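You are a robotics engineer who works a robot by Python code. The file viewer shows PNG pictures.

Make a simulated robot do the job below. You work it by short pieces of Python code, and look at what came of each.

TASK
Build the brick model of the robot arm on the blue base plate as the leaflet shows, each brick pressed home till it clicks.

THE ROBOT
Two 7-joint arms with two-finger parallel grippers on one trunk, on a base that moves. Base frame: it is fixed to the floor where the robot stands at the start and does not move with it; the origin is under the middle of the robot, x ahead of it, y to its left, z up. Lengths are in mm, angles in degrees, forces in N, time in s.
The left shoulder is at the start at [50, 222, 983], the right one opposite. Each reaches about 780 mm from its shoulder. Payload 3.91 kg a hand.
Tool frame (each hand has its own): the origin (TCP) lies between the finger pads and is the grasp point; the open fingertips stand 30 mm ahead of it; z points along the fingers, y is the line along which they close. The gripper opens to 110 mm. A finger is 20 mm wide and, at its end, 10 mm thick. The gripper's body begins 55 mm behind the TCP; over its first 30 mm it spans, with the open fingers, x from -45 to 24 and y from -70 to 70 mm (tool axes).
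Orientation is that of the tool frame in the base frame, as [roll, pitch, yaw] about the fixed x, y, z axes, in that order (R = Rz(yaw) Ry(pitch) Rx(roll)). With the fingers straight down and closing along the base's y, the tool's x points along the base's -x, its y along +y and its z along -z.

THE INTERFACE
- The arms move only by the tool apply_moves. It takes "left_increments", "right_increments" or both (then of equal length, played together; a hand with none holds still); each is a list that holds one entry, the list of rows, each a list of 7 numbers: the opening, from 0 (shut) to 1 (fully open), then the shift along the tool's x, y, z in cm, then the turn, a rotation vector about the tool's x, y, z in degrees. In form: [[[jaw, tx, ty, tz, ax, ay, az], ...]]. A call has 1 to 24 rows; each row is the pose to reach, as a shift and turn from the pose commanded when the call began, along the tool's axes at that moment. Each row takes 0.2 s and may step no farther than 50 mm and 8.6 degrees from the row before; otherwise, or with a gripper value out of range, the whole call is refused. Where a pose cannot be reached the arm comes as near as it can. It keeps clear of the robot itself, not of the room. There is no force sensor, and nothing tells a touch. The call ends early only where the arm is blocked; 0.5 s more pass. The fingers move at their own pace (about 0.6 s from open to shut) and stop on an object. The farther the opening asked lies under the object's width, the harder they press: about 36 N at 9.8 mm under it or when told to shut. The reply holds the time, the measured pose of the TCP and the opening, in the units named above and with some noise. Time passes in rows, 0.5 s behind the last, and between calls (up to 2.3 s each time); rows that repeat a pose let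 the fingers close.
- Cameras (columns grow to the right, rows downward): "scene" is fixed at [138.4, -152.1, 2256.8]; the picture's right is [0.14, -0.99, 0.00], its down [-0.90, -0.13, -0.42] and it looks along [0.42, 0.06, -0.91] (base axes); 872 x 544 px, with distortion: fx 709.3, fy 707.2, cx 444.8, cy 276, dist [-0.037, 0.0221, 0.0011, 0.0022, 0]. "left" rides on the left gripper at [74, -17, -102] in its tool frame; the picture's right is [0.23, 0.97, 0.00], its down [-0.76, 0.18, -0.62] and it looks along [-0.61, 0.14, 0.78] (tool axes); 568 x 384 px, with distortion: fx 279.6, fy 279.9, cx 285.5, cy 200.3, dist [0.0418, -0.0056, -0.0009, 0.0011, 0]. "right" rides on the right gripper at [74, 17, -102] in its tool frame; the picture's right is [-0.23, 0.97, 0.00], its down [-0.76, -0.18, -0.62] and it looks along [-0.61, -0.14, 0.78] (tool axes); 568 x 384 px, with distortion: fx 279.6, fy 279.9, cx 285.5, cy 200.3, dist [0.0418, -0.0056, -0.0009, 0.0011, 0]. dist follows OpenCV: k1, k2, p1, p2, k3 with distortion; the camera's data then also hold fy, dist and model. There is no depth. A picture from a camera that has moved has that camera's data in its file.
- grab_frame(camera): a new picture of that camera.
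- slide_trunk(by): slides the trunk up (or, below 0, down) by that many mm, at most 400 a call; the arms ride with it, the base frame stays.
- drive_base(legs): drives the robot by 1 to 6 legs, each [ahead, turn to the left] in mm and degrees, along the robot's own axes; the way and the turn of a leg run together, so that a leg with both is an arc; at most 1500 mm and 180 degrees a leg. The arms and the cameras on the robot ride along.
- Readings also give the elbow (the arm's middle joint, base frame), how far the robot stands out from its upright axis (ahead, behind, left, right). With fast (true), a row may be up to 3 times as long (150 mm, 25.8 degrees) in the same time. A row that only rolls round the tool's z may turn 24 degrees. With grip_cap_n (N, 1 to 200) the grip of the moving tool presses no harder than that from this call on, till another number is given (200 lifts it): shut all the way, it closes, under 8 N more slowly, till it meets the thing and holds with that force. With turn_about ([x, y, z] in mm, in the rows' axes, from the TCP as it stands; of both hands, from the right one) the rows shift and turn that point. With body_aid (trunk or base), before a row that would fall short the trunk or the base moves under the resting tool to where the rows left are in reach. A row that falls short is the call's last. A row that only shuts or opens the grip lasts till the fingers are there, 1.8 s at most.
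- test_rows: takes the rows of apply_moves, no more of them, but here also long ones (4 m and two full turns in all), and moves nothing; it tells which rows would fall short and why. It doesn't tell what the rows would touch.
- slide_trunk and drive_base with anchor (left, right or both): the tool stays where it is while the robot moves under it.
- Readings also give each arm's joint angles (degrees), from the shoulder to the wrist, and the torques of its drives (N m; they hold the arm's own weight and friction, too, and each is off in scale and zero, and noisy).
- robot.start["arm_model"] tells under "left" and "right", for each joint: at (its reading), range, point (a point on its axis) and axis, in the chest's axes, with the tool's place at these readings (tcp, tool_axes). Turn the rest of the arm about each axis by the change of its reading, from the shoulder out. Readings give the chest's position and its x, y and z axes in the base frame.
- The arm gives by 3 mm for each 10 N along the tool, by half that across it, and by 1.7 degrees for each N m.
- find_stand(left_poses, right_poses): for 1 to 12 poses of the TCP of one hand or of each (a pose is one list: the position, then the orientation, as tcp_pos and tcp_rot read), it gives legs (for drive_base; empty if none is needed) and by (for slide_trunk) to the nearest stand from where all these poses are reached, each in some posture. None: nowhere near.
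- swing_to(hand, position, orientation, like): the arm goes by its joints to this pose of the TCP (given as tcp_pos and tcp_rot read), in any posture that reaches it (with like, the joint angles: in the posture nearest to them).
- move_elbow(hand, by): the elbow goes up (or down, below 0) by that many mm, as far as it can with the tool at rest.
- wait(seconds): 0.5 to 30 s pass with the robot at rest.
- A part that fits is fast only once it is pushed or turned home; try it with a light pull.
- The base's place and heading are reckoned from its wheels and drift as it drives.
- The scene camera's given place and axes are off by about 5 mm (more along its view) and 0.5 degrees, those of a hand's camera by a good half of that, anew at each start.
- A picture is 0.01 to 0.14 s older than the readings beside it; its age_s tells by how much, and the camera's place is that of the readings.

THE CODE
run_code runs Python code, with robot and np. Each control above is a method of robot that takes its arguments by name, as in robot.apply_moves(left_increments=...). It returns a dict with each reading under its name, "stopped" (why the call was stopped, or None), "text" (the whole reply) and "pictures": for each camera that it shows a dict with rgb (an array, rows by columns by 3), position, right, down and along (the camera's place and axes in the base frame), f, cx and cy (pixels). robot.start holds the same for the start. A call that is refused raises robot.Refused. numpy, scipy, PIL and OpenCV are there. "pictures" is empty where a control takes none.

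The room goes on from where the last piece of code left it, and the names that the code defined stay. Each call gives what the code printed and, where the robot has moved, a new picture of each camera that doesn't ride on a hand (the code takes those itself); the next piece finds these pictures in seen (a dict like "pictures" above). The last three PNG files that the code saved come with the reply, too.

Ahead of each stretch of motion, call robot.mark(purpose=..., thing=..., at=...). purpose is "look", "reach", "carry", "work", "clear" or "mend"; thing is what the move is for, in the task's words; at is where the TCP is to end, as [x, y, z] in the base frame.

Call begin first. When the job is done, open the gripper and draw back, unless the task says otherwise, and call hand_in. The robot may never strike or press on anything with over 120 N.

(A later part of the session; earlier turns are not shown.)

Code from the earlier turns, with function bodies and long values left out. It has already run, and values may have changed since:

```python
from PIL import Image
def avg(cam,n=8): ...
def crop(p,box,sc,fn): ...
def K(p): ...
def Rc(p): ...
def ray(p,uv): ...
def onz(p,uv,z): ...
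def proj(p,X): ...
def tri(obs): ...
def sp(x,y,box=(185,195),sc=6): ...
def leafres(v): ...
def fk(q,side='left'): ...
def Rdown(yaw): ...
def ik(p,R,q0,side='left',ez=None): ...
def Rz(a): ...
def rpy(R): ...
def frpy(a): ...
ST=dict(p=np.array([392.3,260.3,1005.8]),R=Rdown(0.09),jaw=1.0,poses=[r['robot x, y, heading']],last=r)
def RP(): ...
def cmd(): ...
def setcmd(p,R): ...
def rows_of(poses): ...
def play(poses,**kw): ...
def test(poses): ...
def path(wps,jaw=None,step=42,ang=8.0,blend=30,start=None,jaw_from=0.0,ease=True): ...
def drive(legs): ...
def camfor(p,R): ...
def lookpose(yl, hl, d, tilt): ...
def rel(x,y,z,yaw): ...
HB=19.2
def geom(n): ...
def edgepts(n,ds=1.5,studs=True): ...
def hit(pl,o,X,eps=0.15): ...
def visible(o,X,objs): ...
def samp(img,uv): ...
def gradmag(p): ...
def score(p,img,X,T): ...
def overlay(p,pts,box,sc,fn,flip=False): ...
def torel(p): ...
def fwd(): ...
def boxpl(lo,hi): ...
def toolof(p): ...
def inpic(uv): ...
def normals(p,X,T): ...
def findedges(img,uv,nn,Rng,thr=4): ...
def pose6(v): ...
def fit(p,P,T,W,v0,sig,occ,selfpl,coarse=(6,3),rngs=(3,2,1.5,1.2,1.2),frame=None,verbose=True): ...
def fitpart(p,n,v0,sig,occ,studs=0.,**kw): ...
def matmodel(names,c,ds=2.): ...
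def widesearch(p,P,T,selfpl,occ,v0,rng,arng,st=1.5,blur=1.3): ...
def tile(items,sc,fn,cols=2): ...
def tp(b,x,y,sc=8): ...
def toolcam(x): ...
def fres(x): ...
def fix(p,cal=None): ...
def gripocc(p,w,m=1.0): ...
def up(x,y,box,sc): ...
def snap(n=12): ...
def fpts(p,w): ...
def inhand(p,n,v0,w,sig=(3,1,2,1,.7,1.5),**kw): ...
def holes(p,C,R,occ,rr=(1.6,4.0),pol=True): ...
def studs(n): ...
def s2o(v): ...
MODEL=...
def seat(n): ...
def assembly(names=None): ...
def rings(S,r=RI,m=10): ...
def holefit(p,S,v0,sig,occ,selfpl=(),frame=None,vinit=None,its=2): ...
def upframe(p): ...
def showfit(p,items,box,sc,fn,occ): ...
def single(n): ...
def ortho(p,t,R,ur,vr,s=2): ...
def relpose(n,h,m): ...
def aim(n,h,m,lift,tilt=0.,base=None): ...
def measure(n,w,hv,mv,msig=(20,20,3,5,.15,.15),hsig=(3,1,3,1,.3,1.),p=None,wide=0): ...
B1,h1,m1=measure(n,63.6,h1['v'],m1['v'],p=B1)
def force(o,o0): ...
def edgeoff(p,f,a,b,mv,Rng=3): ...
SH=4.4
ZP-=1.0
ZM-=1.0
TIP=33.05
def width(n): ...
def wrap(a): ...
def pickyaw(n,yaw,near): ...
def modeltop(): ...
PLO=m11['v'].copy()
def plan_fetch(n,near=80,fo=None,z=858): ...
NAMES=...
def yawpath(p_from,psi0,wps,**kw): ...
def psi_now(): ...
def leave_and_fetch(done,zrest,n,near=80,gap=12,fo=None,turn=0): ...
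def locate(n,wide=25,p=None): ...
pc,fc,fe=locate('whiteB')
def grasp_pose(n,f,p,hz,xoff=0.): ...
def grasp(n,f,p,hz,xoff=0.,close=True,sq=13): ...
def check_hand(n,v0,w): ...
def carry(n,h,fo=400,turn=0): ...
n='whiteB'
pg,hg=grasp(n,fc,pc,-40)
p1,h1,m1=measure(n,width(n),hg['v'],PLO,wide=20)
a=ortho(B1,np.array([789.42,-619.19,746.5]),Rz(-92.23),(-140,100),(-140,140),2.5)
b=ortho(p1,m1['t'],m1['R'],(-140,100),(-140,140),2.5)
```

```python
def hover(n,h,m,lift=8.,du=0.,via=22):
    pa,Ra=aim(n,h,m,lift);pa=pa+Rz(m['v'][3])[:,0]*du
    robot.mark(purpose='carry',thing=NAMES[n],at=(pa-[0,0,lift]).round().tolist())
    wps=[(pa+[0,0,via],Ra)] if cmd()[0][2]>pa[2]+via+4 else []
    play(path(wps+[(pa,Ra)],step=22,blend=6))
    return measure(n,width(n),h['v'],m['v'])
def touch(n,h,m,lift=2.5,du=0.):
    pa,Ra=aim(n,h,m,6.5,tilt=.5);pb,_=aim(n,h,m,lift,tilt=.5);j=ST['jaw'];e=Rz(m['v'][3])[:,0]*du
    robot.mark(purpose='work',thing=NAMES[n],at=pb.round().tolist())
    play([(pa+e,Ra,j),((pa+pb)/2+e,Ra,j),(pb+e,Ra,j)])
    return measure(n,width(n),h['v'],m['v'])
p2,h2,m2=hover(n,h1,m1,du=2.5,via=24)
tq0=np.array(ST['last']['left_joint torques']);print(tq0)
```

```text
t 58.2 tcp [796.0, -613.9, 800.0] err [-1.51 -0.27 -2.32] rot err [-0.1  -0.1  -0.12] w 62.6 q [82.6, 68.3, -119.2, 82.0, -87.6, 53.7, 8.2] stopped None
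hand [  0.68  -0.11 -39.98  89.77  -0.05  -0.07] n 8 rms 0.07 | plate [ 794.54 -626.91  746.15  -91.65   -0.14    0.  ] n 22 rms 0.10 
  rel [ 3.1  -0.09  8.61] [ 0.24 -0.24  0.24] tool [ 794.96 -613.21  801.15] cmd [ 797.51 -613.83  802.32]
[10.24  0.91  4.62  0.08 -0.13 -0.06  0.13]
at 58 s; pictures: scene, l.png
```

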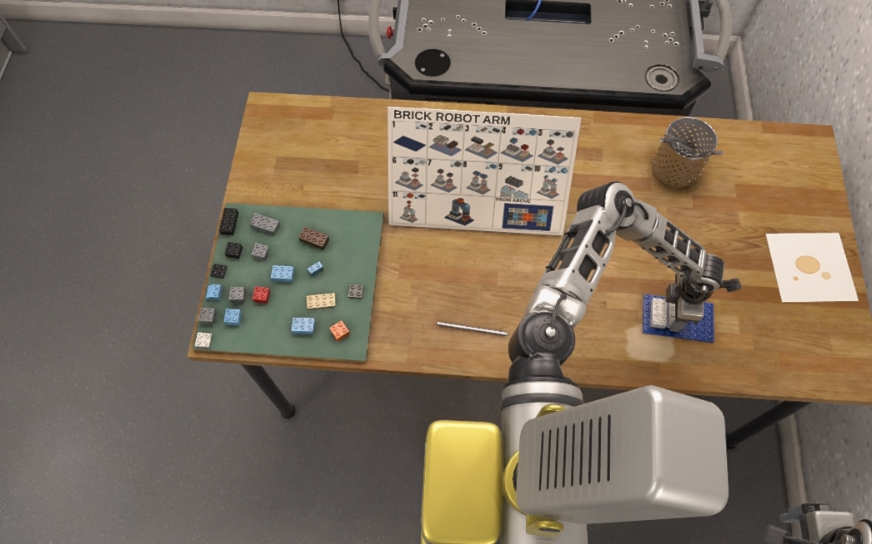

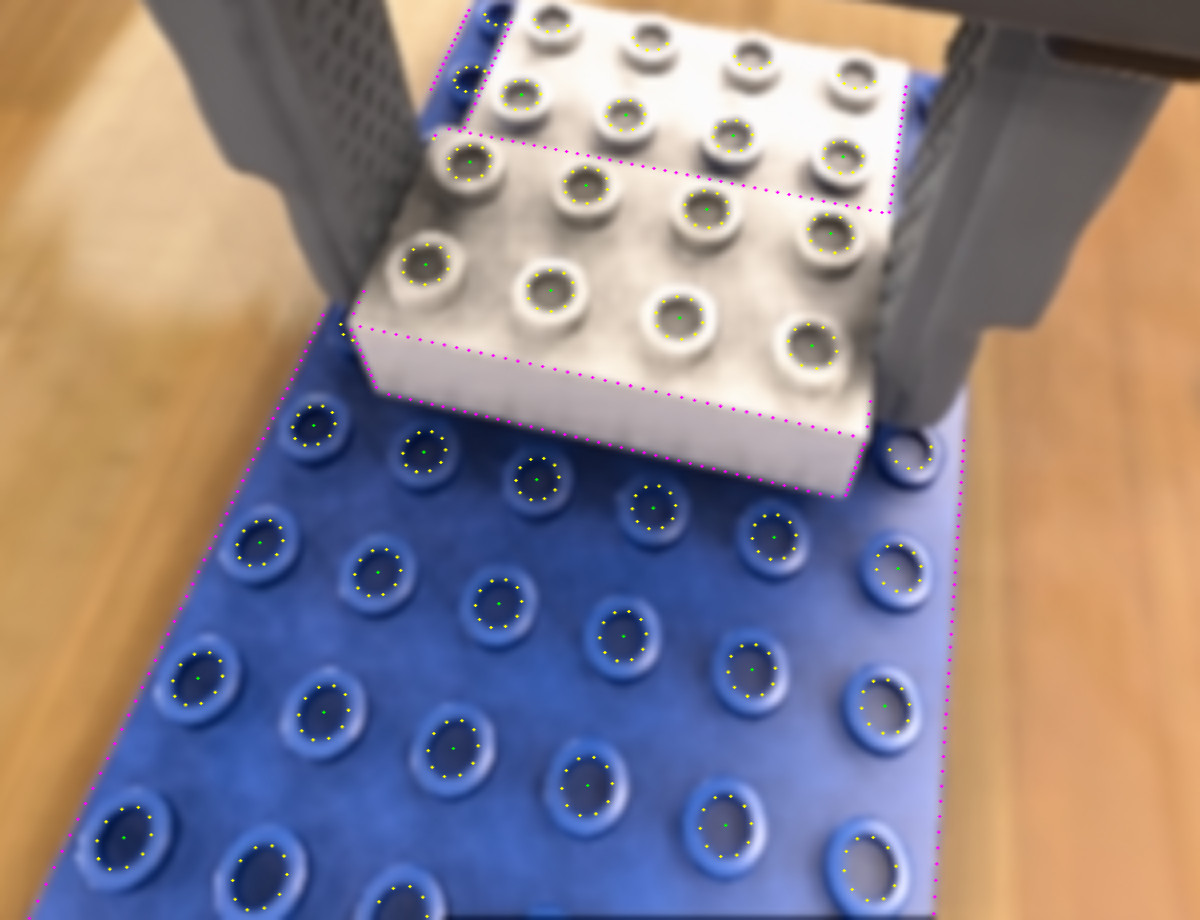

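```python
p3,h3,m3=touch(n,h2,m2)
print(force(ST['last'],tq0))
```

```text
t 58.9 tcp [794.9, -611.3, 796.9] err [-2.88 -0.47  0.7 ] rot err [-0.23 -0.31 -0.38] w 62.6 q [81.9, 68.5, -119.4, 82.2, -88.0, 52.8, 8.0] stopped None
hand [  0.67  -0.11 -39.99  89.77  -0.04  -0.09] n 8 rms 0.07 | plate [ 794.27 -626.9   746.06  -91.64   -0.07   -0.03] n 21 rms 0.09 
  rel [-0.05  0.1   3.5 ] [ 0.42 -0.31 -0.25] tool [ 794.79 -609.98  795.95] cmd [ 797.78 -610.9   796.2 ]
[ 3.48  1.42 -6.62]
at 59 s; pictures: scene, l.png
```

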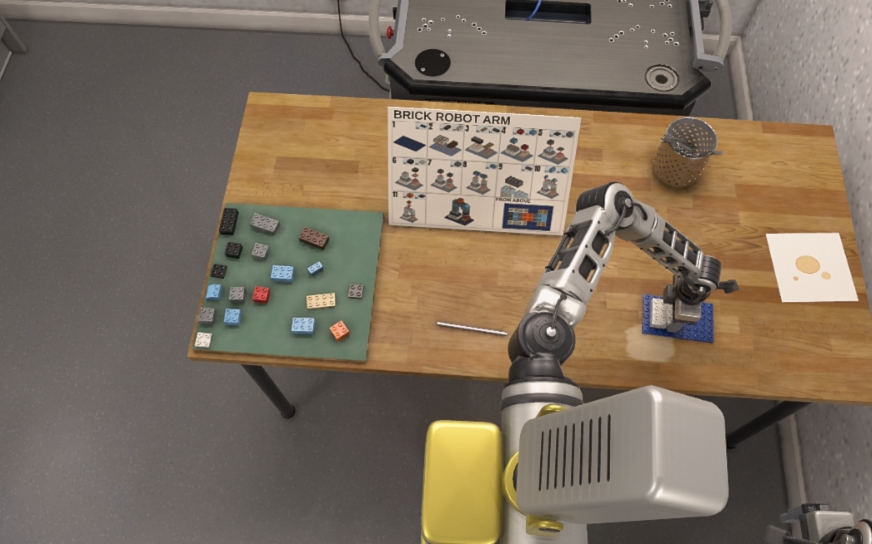

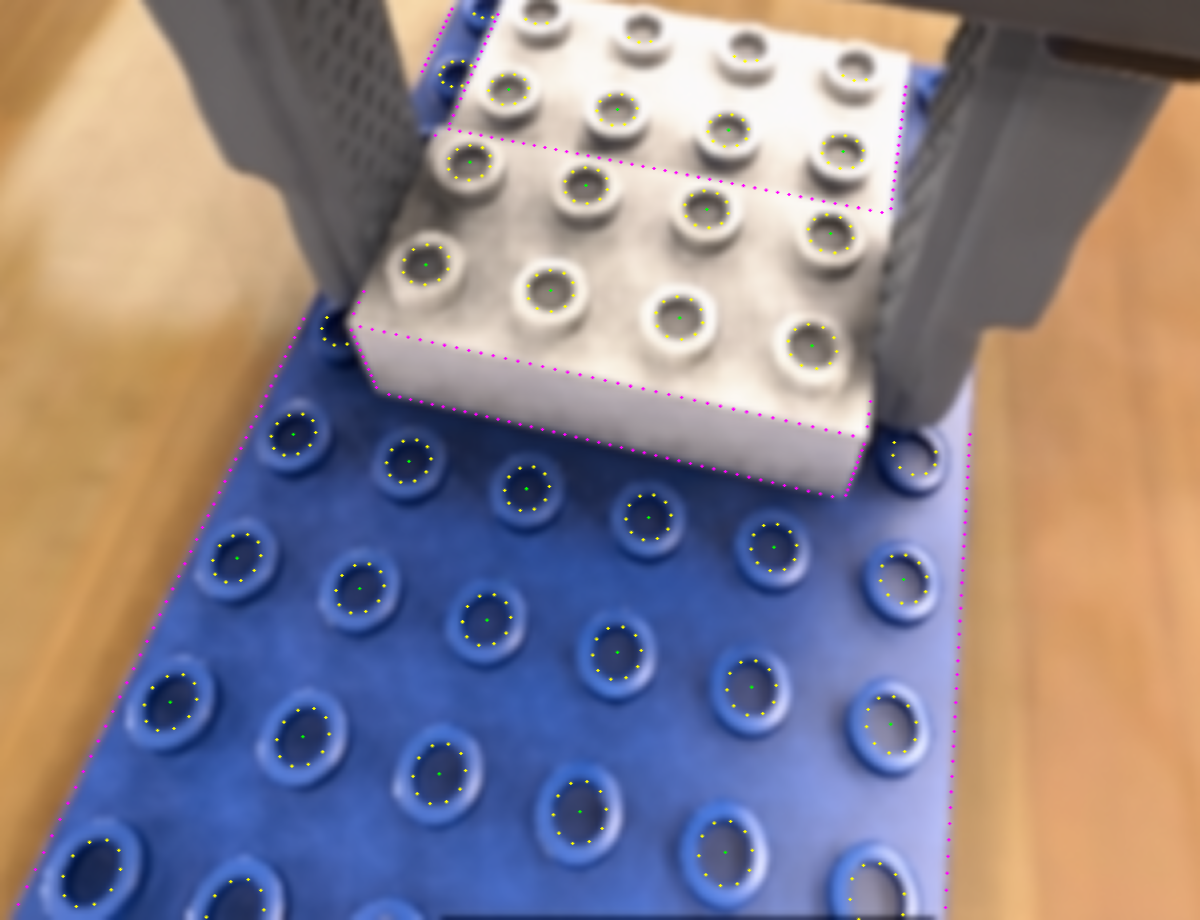

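```python
KC=np.array([-0.10,0.])
def press(n,h,m,rest,depth=14.):
    """rest: commanded pose at which the brick is home with no force"""
    p,R=rest;j=ST['jaw'];c=Rz(RP()[2])@np.r_[KC,-1.]
    robot.mark(purpose='work',thing=NAMES[n],at=p.round().tolist())
    play([(p+c*z,R,j) for z in(depth*.2,depth*.6,depth,depth)])
    r=measure(n,width(n),h['v'],m['v'])
    print('  force',force(ST['last'],tq0),'wrist',np.array(ST['last']['left_joint torques'])[4:6]-tq0[4:6])
    return r
def pull(n,h,m,rest,depth=14.,up=3.):
    p,R=rest;j=ST['jaw'];c=Rz(RP()[2])@np.r_[KC,-1.]
    play([(p+c*depth*.5,R,j),(p,R,j),(p+[0,0,up],R,j)])
    return measure(n,width(n),h['v'],m['v'],msig=(20,20,5,5,.5,.5))
rest=(cmd()[0]-[0,0,2.5],cmd()[1])
p4,h4,m4=press(n,h3,m3,rest)
```

```text
t 59.8 tcp [794.2, -611.1, 793.5] err [-3.48 -1.6  13.8 ] rot err [-0.23 -0.41 -0.38] w 62.6 q [80.6, 67.6, -119.0, 80.6, -87.2, 52.1, 7.2] stopped None
hand [  0.69  -0.16 -39.91  89.8   -0.01   0.05] n 8 rms 0.07 | plate [ 793.42 -626.27  747.73  -91.76   -0.12    0.03] n 21 rms 0.09 
  rel [0.05 0.05 0.06] [ 0.18 -0.25 -0.14] tool [ 794.08 -609.51  794.1 ] cmd [ 797.68 -609.51  779.7 ]
  force [  5.9   -0.57 -29.7 ] wrist [-0.09 -1.41]
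at 60 s; pictures: scene, l.png
```

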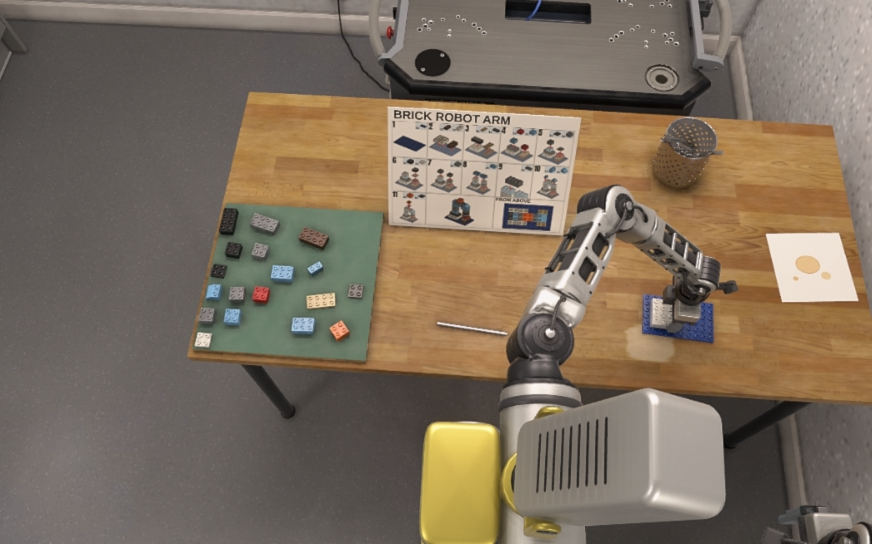

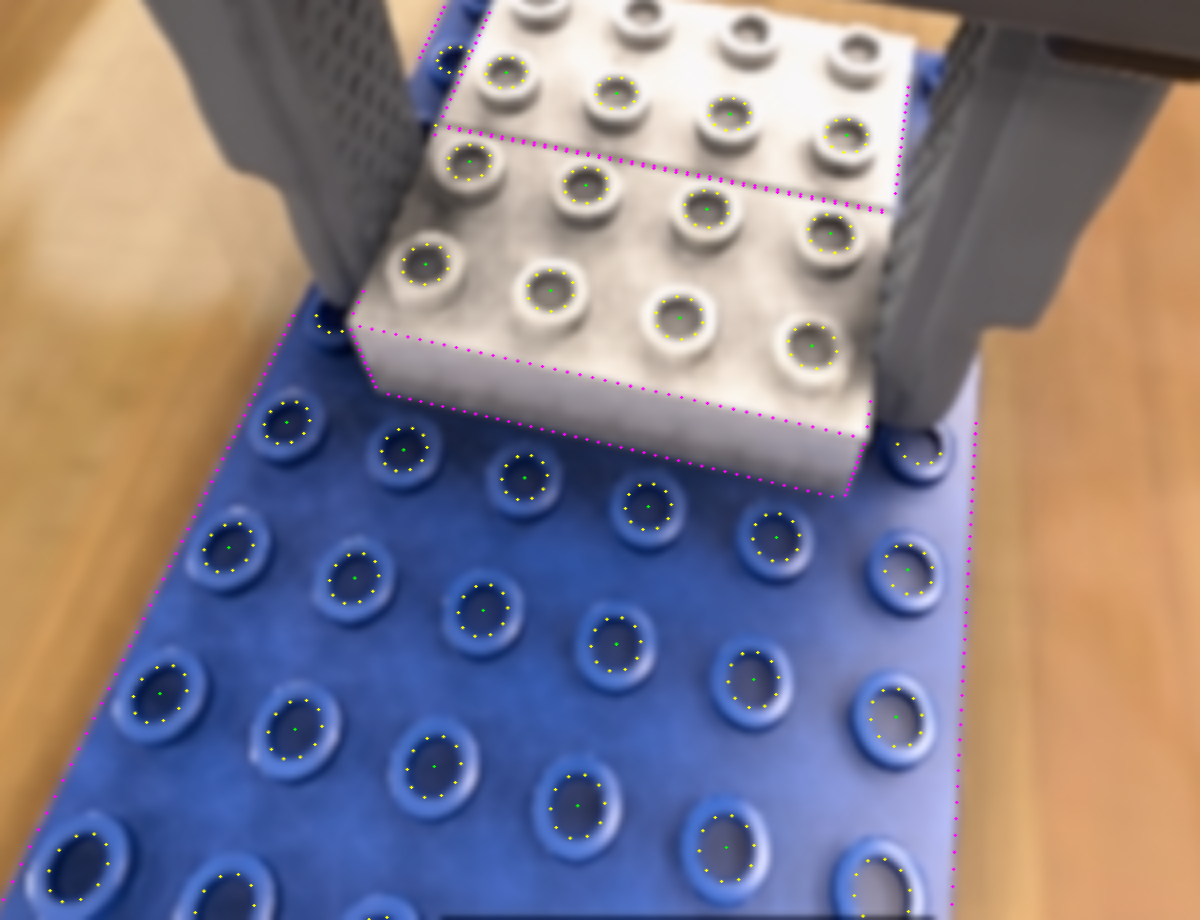

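```python
def holds(n,h,m,mprev):
    d,rv=relpose(n,h,m);lifted=(m['t']+m['R']@seat(n)[0])[2]-(mprev['t']+mprev['R']@seat(n)[0])[2]
    ok=abs(d[2])<.8 and np.hypot(*d[:2])<.7
    print('pull: gap %.2f, model lifted %.1f'%(d[2],lifted),'HOLDS' if ok else 'CHECK');return ok
p5,h5,m5=pull(n,h4,m4,rest)
if holds(n,h5,m5,m4):
    PLO=m5['v'].copy();KC=np.array([-.3,0])
    leave_and_fetch(n,rest[0][2],'brown24',near=0,gap=16)
    n='brown24';pc,fc,fe=locate(n)
```

```text
t 60.8 tcp [796.1, -612.4, 795.9] err [-1.68 -1.5  -0.8 ] rot err [-0.23 -0.31 -0.38] w 62.6 q [81.4, 68.3, -118.7, 81.7, -87.9, 53.0, 7.6] stopped None
hand [  0.64  -0.18 -39.95  89.8    0.03   0.09] n 8 rms 0.06 | plate [ 794.79 -628.87  749.11  -91.81   -0.33   -0.  ] n 21 rms 0.09 
  rel [0.01 0.06 0.06] [ 0.25 -0.18 -0.16] tool [ 795.59 -612.1   795.52] cmd [ 797.78 -610.92  796.7 ]
pull: gap 0.06, model lifted 1.4 HOLDS
fetch brown24 drive -557 rel [130.   619.78 858.  ] psi -15.0 rows 15
t 61.5 tcp [796.9, -612.5, 793.3] err [-0.88 -1.58 -0.4 ] rot err [-0.23 -0.31 -0.48] w 75.6 q [80.9, 68.0, -118.7, 81.2, -87.7, 52.5, 7.4] stopped None
t 65.0 tcp [937.3, -330.6, 856.3] err [ 0.42 -2.24 -1.7 ] rot err [-0.1   0.03 -0.35] w 79.7 q [86.4, 120.2, -115.4, 93.8, -89.8, 61.2, -136.4] stopped None
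t 68.3 base [276.0, 311.9, -86.6] tcp [903.5, 218.0, 855.0] stopped None
shift [-1. -1.] turn 0.0 | edges [ 895.03  229.26  758.15 -106.11] rms 0.17 n 275
holes [ 894.74  229.24  759.   -106.06] n 7 rms 0.14 sd [0.13 0.05 0.37 0.12]
tool [903.61 217.85 855.64] cmd [902.4 218.9 858. ]
at 68 s; pictures: scene, l.png
```

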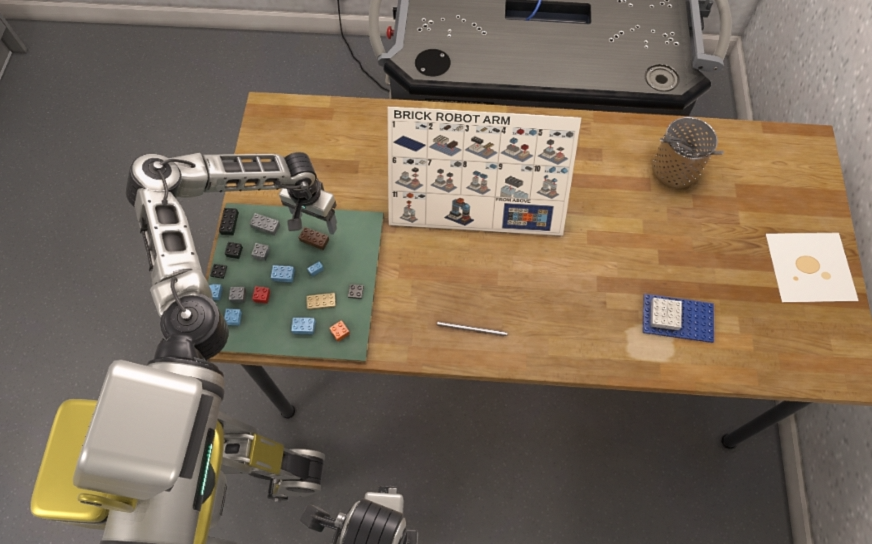

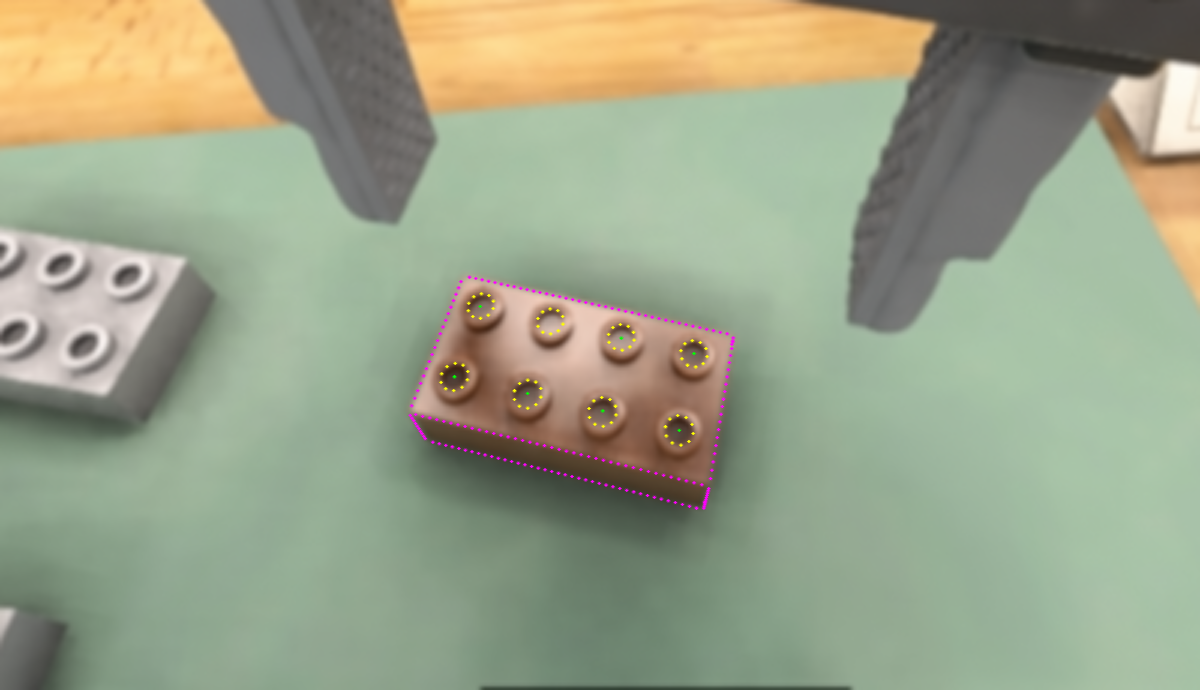

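```python
def okhand(n,h,hz,xoff=0):
    w=ST['last']['left_grip_width'];ok=abs(w-width(n)+1)<2 and abs(h['v'][2]-hz)<1.6 and abs(h['v'][0]-xoff)<3
    if not ok: print('CHECK THE GRIP')
    return ok
pg,hg=grasp(n,fc,pc,-40)
if okhand(n,hg,-40):
    carry(n,hg)
    p1,h1,m1=measure(n,width(n),hg['v'],PLO,wide=20)
```

```text
t 70.0 tcp [896.2, 230.2, 798.7] err [ 2.67 -0.1  -2.66] rot err [-0.22 -0.04 -0.51] w 62.4 q [88.7, 116.5, -128.5, 90.3, -89.4, 50.3, -136.1] stopped None
in hand: edges [ -0.1   -0.25 -40.33  90.16   0.2    0.14] holes [  0.33  -0.21 -39.96  90.04   0.15   0.29] n 8 rms 0.12 part z 759.3
carry brown24 drive 618 rel [400.   457.74 834.46] rows 16
t 73.6 tcp [755.9, -60.3, 843.8] err [-0.76 -0.3  -3.26] rot err [-0.4  -0.09 -0.39] w 62.4 q [87.1, 73.2, -115.7, 88.2, -90.2, 61.3, 9.8] stopped None
t 77.1 base [314.5, -294.6, -86.7] tcp [793.9, -666.9, 845.4] stopped None
hand [  0.42  -0.13 -39.59  89.82   0.27   0.18] n 8 rms 0.09 | plate [ 803.42 -629.21  747.12  -91.62   -0.02   -0.05] n 23 rms 0.06 
  rel [-9.28 -9.53 52.61] [-0.1   0.15 -0.6 ] tool [ 792.93 -667.05  845.76] cmd [ 794.51 -667.59  847.06]
at 77 s; pictures: scene, h.png, l.png
```

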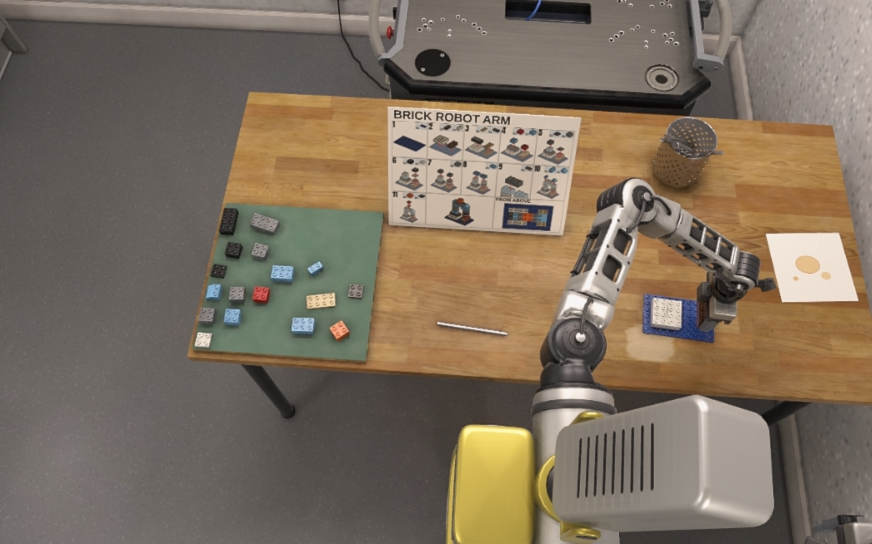

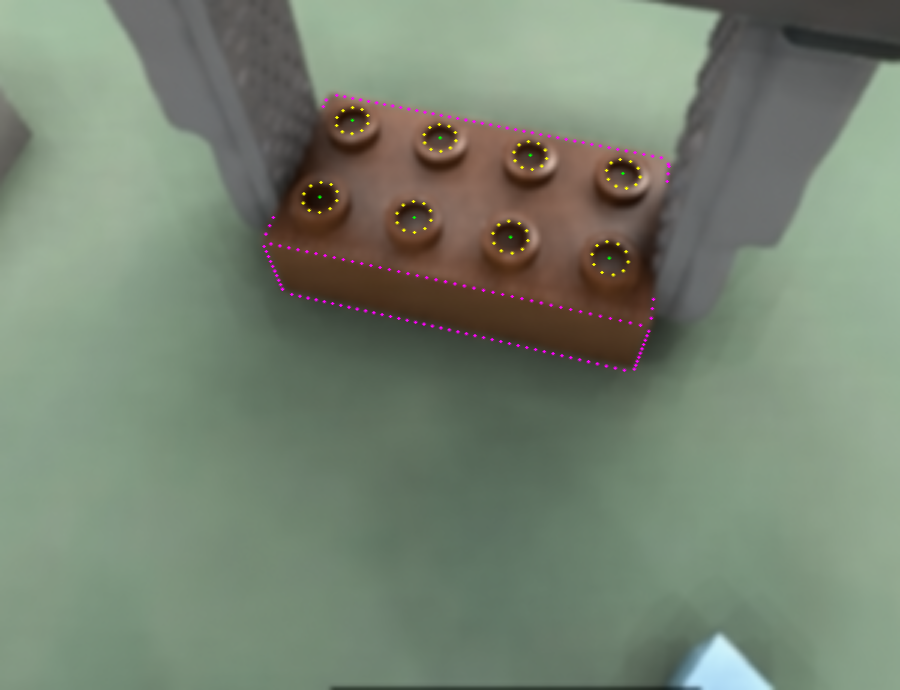

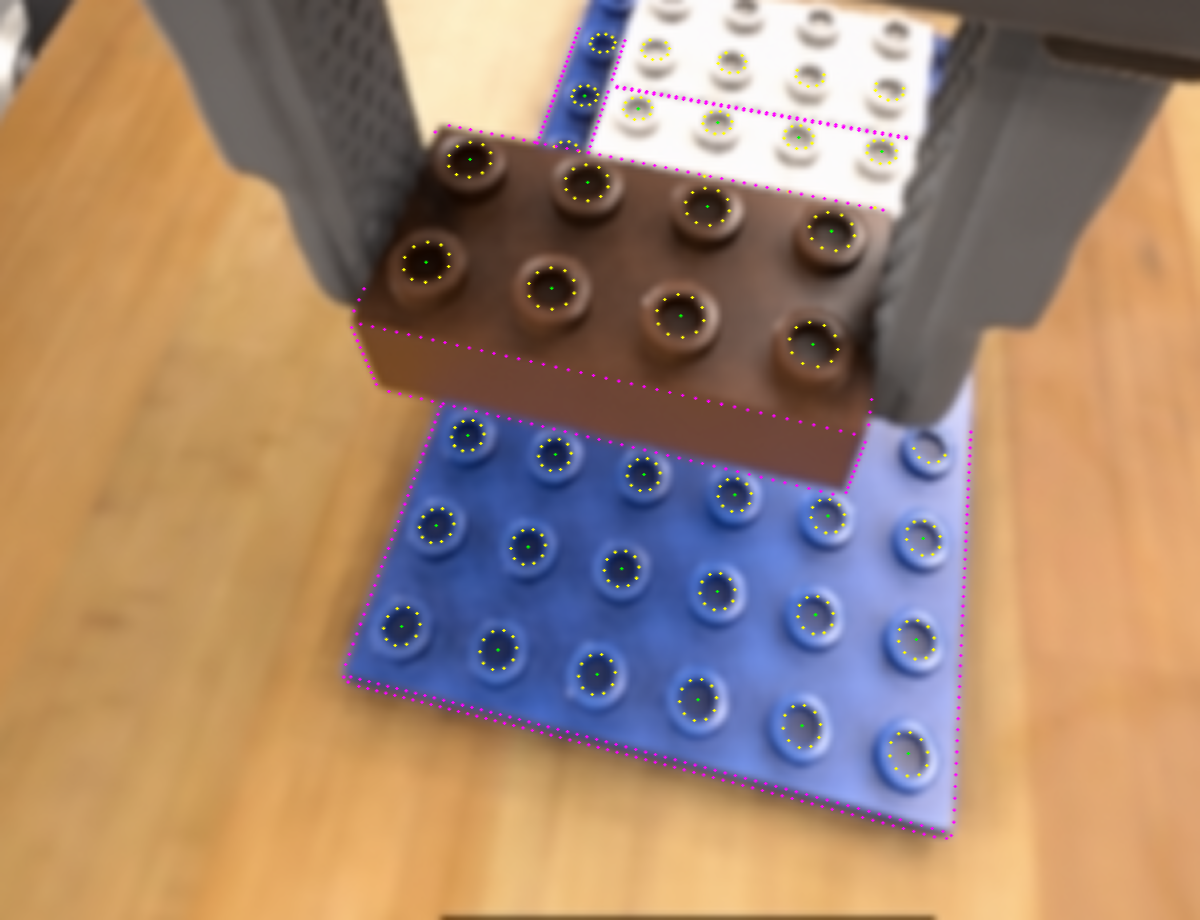

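```python
def seat_it(n,h,m,depth=14.):
    """from the hover: onto the studs, press, light pull"""
    global tq0,rest,PLO,LASTM
    tq0=np.array(ST['last']['left_joint torques'])
    p3,h3,m3=touch(n,h,m);LASTM=(p3,h3,m3);d,rv=relpose(n,h3,m3)
    rest=(cmd()[0]-[0,0,2.5],cmd()[1])
    if np.hypot(*d[:2])>.8 or d[2]>4.3 or abs(rv[2])>1.5: print('NOT ON THE STUDS');return False
    p4,h4,m4=press(n,h3,m3,rest,depth);LASTM=(p4,h4,m4);d,rv=relpose(n,h4,m4)
    import shutil;shutil.copy('l.png','pressed.png')
    if d[2]>.6: print('NOT HOME');return False
    p5,h5,m5=pull(n,h4,m4,rest,depth);LASTM=(p5,h5,m5);PLO=m5['v'].copy()
    return holds(n,h5,m5,m4)
p2,h2,m2=hover(n,h1,m1)
ok=seat_it(n,h2,m2)
```

```text
t 78.2 tcp [803.4, -678.7, 800.4] err [-0.38 -1.59 -2.05] rot err [-0.1  -0.1  -0.29] w 62.4 q [80.0, 67.4, -115.8, 78.6, -86.8, 54.8, 6.1] stopped None
hand [  0.35  -0.22 -39.78  89.88   0.24   0.37] n 8 rms 0.07 | plate [ 803.58 -628.56  747.29  -91.66    0.01    0.03] n 11 rms 0.09 
  rel [1.24 0.52 7.03] [-0.28  0.13 -0.04] tool [ 802.83 -677.41  800.47] cmd [ 803.83 -677.36  802.45]
t 79.1 tcp [803.0, -676.6, 796.9] err [-0.24 -0.54 -1.03] rot err [-0.13  0.04 -0.23] w 62.4 q [79.5, 67.3, -115.9, 78.5, -86.8, 54.2, 6.1] stopped None
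hand [  0.34  -0.21 -39.78  89.85   0.25   0.33] n 8 rms 0.07 | plate [ 804.56 -628.6   747.07  -91.5     0.03    0.  ] n 11 rms 0.08 
  rel [-0.14  0.02  3.71] [-0.27  0.15 -0.23] tool [ 803.49 -676.04  796.95] cmd [ 803.26 -676.14  797.93]
t 80.0 tcp [804.2, -676.6, 793.8] err [ 1.18 -4.65 12.37] rot err [-0.84 -0.14 -0.22] w 62.4 q [78.4, 67.1, -115.6, 77.9, -87.0, 52.8, 6.0] stopped None
hand [  0.33  -0.17 -39.7   89.83   0.3    0.27] n 8 rms 0.10 | plate [ 804.88 -629.65  746.74  -91.47    0.04   -0.04] n 11 rms 0.07 
  rel [-0.08  0.05  0.14] [ 0.06 -0.51 -0.19] tool [ 803.65 -676.62  793.01] cmd [ 803.03 -671.99  781.43]
  force [  1.12  -1.96 -31.79] wrist [0.68 0.13]
t 80.9 tcp [803.1, -676.0, 796.5] err [-0.16  0.14 -1.93] rot err [-0.33  0.14 -0.23] w 62.4 q [79.1, 67.5, -115.3, 78.6, -87.1, 54.3, 6.2] stopped None
hand [  0.33  -0.17 -39.71  89.81   0.31   0.25] n 8 rms 0.09 | plate [ 804.45 -628.99  750.5   -91.51   -0.13    0.24] n 11 rms 0.09 
  rel [-0.17  0.05 -0.01] [-0.05 -0.15 -0.21] tool [ 803.39 -676.36  796.4 ] cmd [ 803.27 -676.15  798.43]
pull: gap -0.01, model lifted 3.5 HOLDS
at 81 s; pictures: scene, pressed.png, l.png
```

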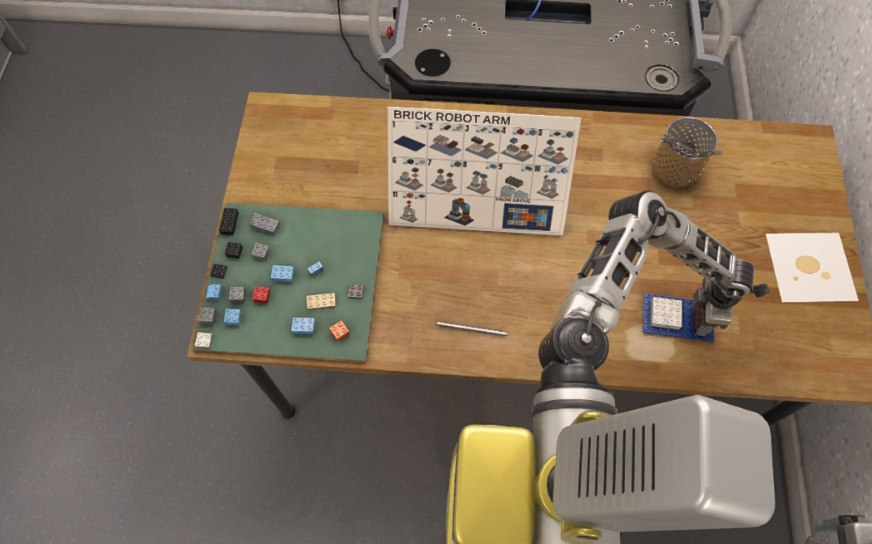

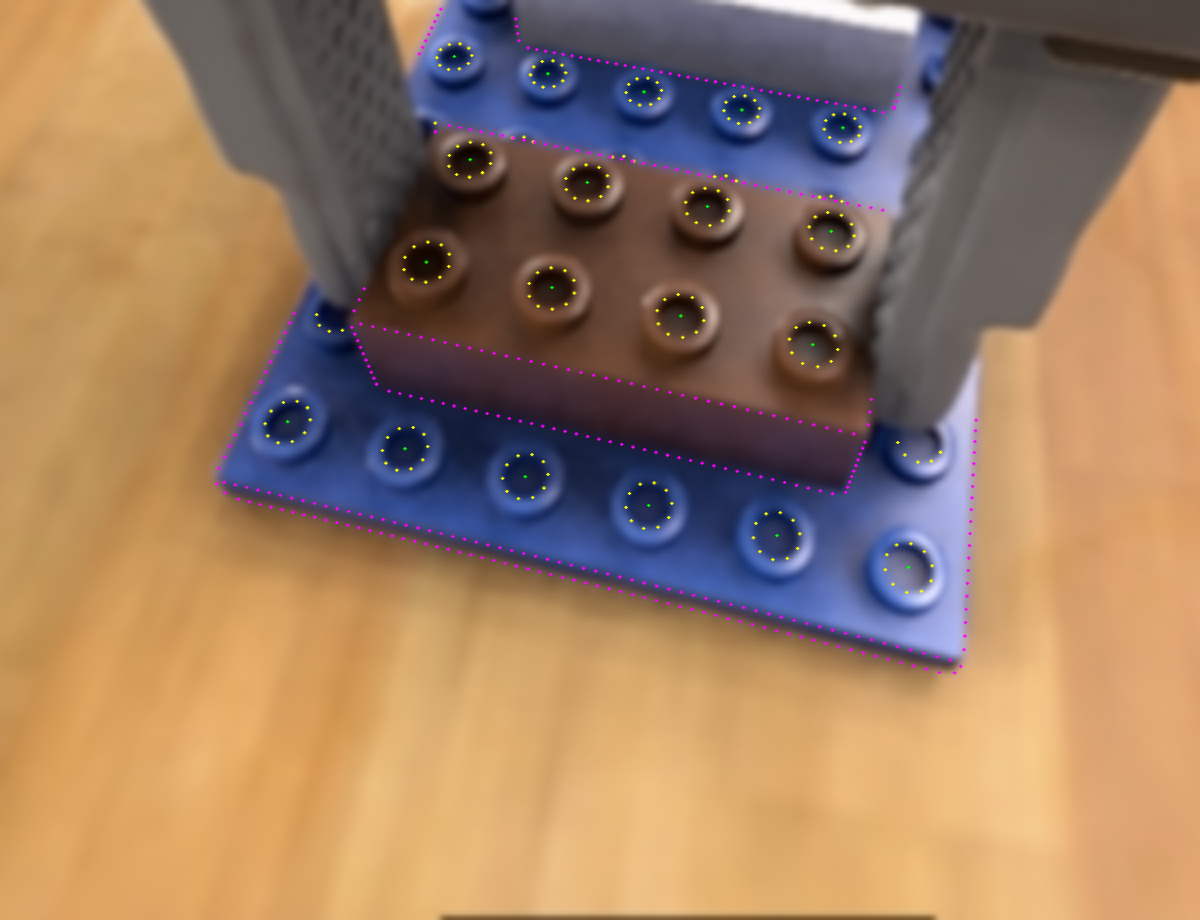

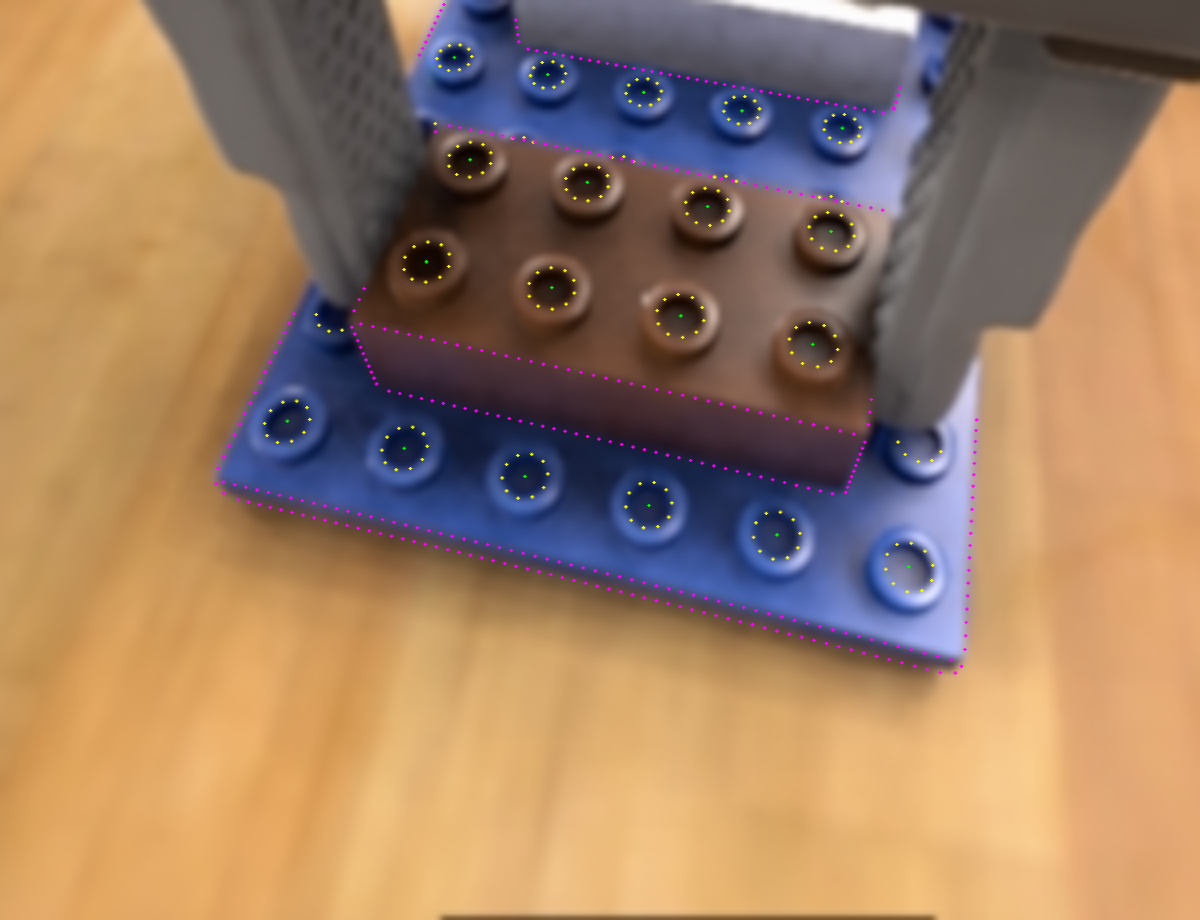

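```python
KC=np.array([-.28,.08])
leave_and_fetch(n,rest[0][2],'tanP',near=0,gap=14)
n='tanP';pc,fc,fe=locate(n)
```

```text
fetch tanP drive -657 rel [204.64 451.7  858.  ] psi 13.9 rows 12
t 81.6 tcp [802.7, -675.7, 792.5] err [-0.57  0.45 -2.93] rot err [-0.43  0.15 -0.23] w 75.2 q [78.7, 67.2, -115.3, 78.3, -87.1, 53.9, 6.3] stopped None
t 84.4 tcp [777.0, -473.9, 854.3] err [-0.31 -0.62 -3.7 ] rot err [-0.   -0.41  0.04] w 77.7 q [82.8, 110.1, -116.3, 124.0, -108.1, 61.7, -61.7] stopped None
t 88.1 base [271.6, 357.6, -85.5] tcp [737.7, 184.1, 855.3] stopped None
shift [5. 2.] turn 0.0 | edges [744.21 184.33 759.43 -75.99] rms 0.22 n 185
holes [744.15 184.33 759.91 -75.99] n 8 rms 0.11 sd [0.2  0.13 0.52 0.17]
tool [739.1  182.39 855.65] cmd [737.96 189.05 858.  ]
at 88 s; pictures: scene, l.png
```

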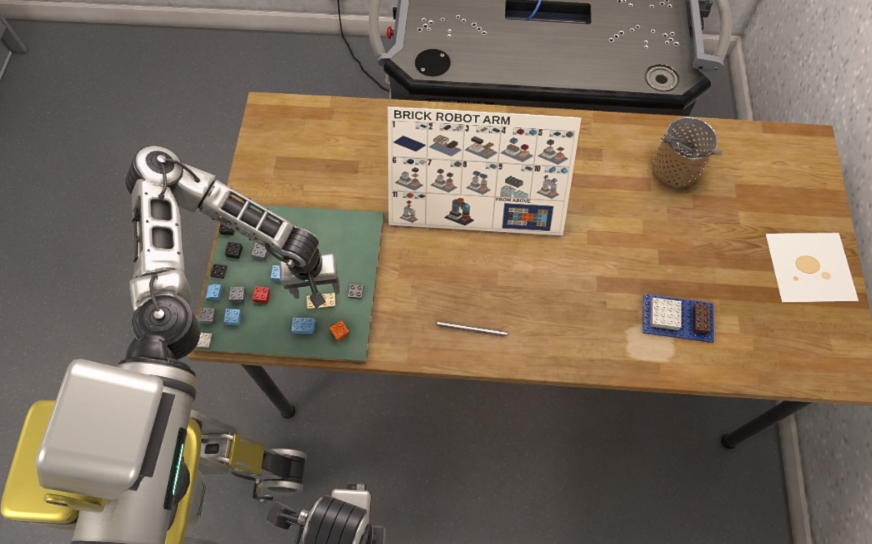

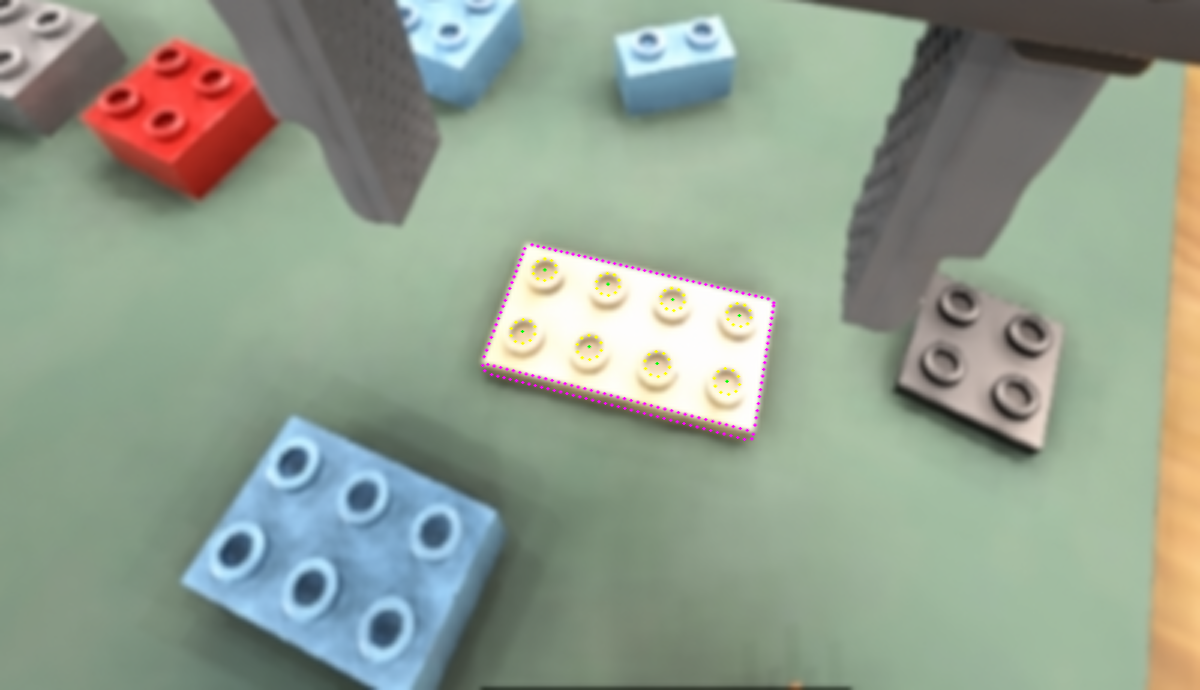

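```python
pc,fc,fe=locate(n,wide=6)
pg,hg=grasp(n,fc,pc,-35.2,close=False)
```

```text
shift [1.5 0. ] turn 0.0 | edges [744.21 184.33 759.44 -75.99] rms 0.23 n 185
holes [744.16 184.33 759.87 -75.98] n 8 rms 0.10 sd [0.19 0.12 0.51 0.17]
tool [739.1  182.39 855.65] cmd [737.96 189.05 858.  ]
t 89.9 tcp [743.5, 185.0, 794.4] err [ 0.47 -6.   -3.02] rot err [ 0.07 -0.29 -0.24] w 77.7 q [78.6, 101.3, -125.1, 115.8, -112.3, 48.3, -57.9] stopped None
in hand: edges [  0.83   0.51 -35.59  89.96   0.01   0.06] holes [  0.84   0.54 -35.93  89.9   -0.04  -0.16] n 8 rms 0.06 part z 758.8
at 90 s; pictures: scene, l.png, h.png
```

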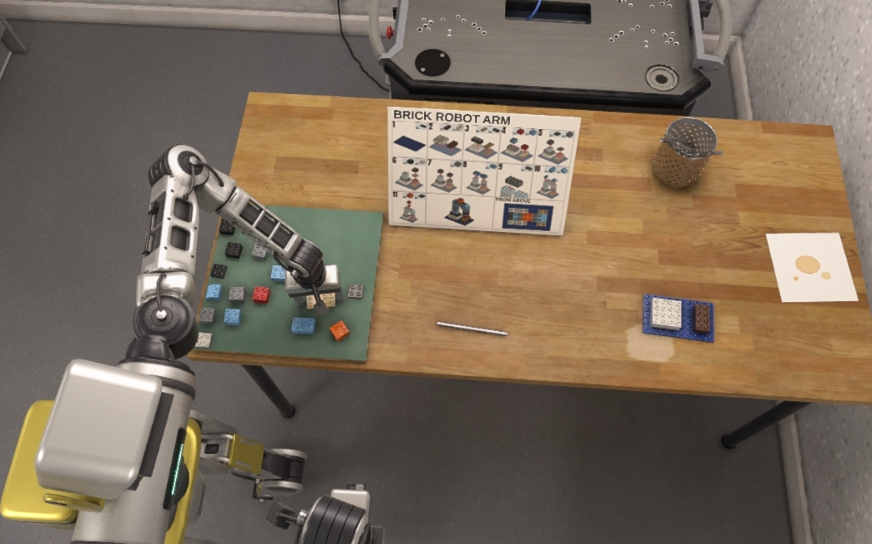

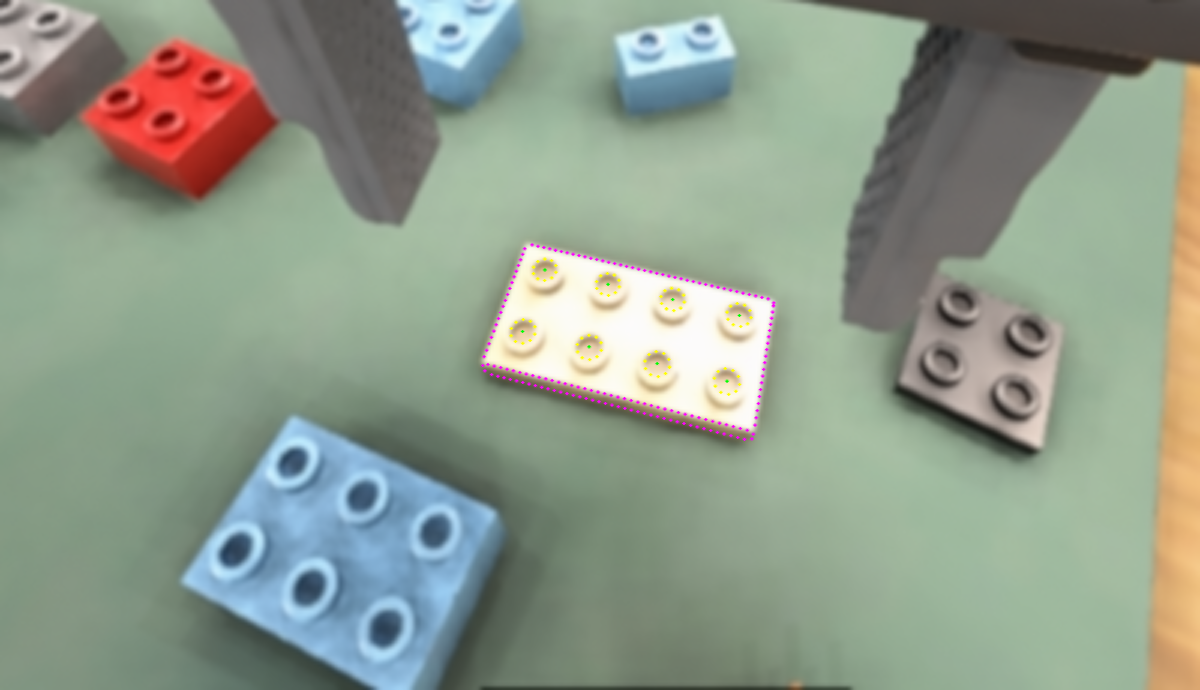

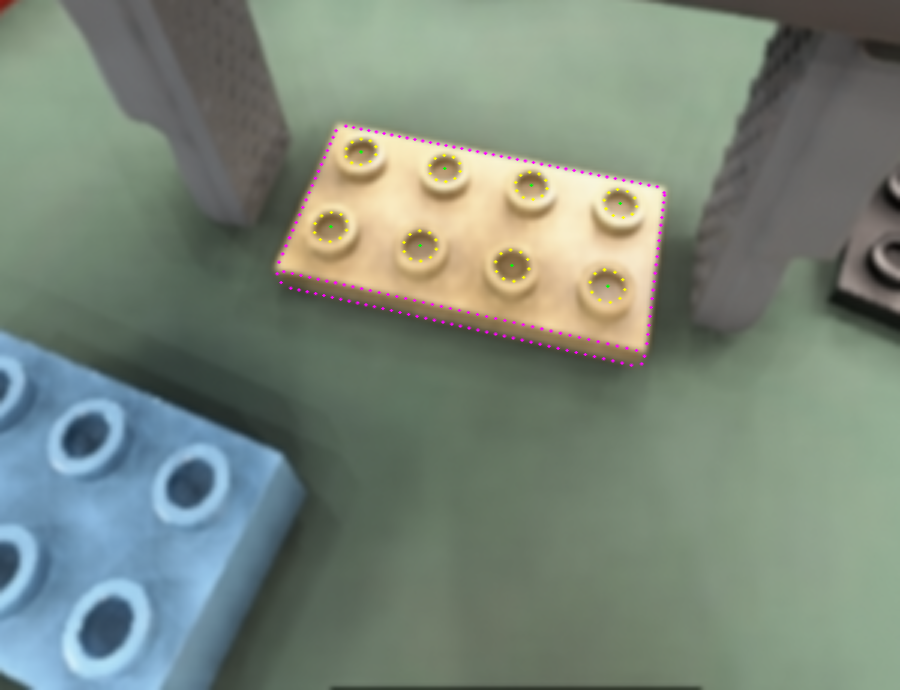

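```python
def sync(p=None):
    o=ST['last'];t,R=(np.array(o['left_tcp_pos']),frpy(o['left_tcp_rot'])) if p is None else p['tool']
    setcmd(t,cmd()[1])
sync(pg)
g,Rg=grasp_pose(n,hg,pg,-31.8);j=ST['jaw'];tq0=np.array(ST['last']['left_joint torques'])
play([(g,Rg,j)])
pg,hg=check_hand(n,[0,0,-32.5,90,0,0],j*110);print(force(ST['last'],tq0))
```

```text
Traceback (most recent call last):
  File "code51", line 7, in <module>
    play([(g,Rg,j)])
    ~~~~^^^^^^^^^^^^
  File "code7", line 19, in play
    out=robot.apply_moves(left_increments=[rows_of(ch)],**kw)
Refused: row 1 steps farther than a row can; nothing moved
at 90 s; pictures: scene
```

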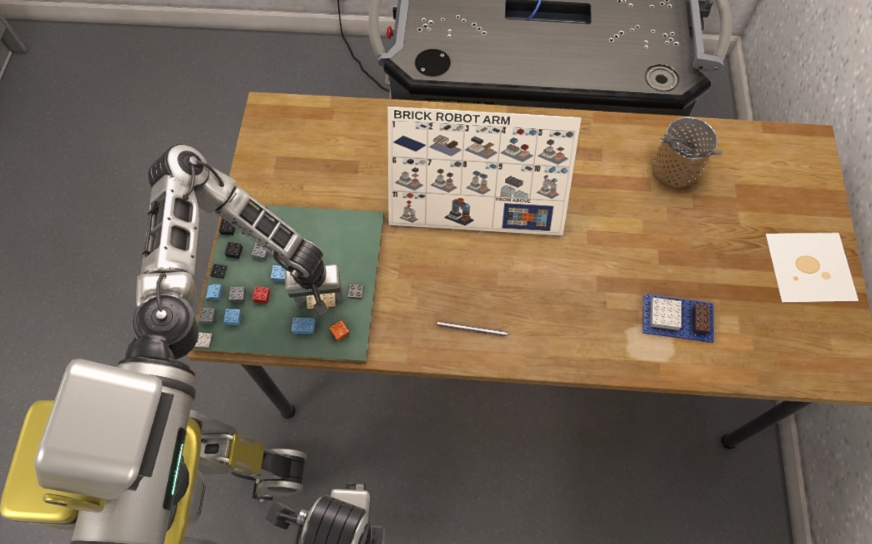

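```python
def grasp_pose(n,f,p,hz,xoff=0.):
    t,R=p['tool'];pc_,Rc_=cmd()
    psi_m=np.degrees(np.arctan2(-R[1,0],-R[0,0]));psi=pickyaw(n,rpy(f['R'])[2],psi_m)
    want=f['t']+[0,0,-hz]-Rdown(psi)[:,0]*xoff
    return pc_+(want-t),Rdown(psi_now()+psi-psi_m)
g,Rg=grasp_pose(n,hg,pg,-31.8);print(g-cmd()[0],rows_of([(g,Rg,j)]))
play([(g,Rg,j)])
pg,hg=check_hand(n,[0,0,-32.5,90,0,0],j*110);print(force(ST['last'],tq0))
```

```text
[-0.48 -0.7  -4.13] [[0.7054545454545454, 0.06393511184223039, -0.05648465109464549, 0.4132666926206525, 0.0, 0.0, 0.0975677245165488]]
t 90.5 tcp [742.1, 184.3, 791.7] err [-1.29  0.33  1.12] rot err [ 0.07 -0.29 -0.04] w 77.6 q [78.4, 100.6, -125.5, 115.4, -112.6, 47.7, -57.2] stopped None
in hand: edges [ -0.23  -0.11 -32.86  89.9   -0.01   0.05] holes [ -0.18  -0.12 -33.2   89.89  -0.08   0.05] n 8 rms 0.05 part z 759.3
[ 1.32 -0.32 -8.54]
at 91 s; pictures: scene, h.png
```

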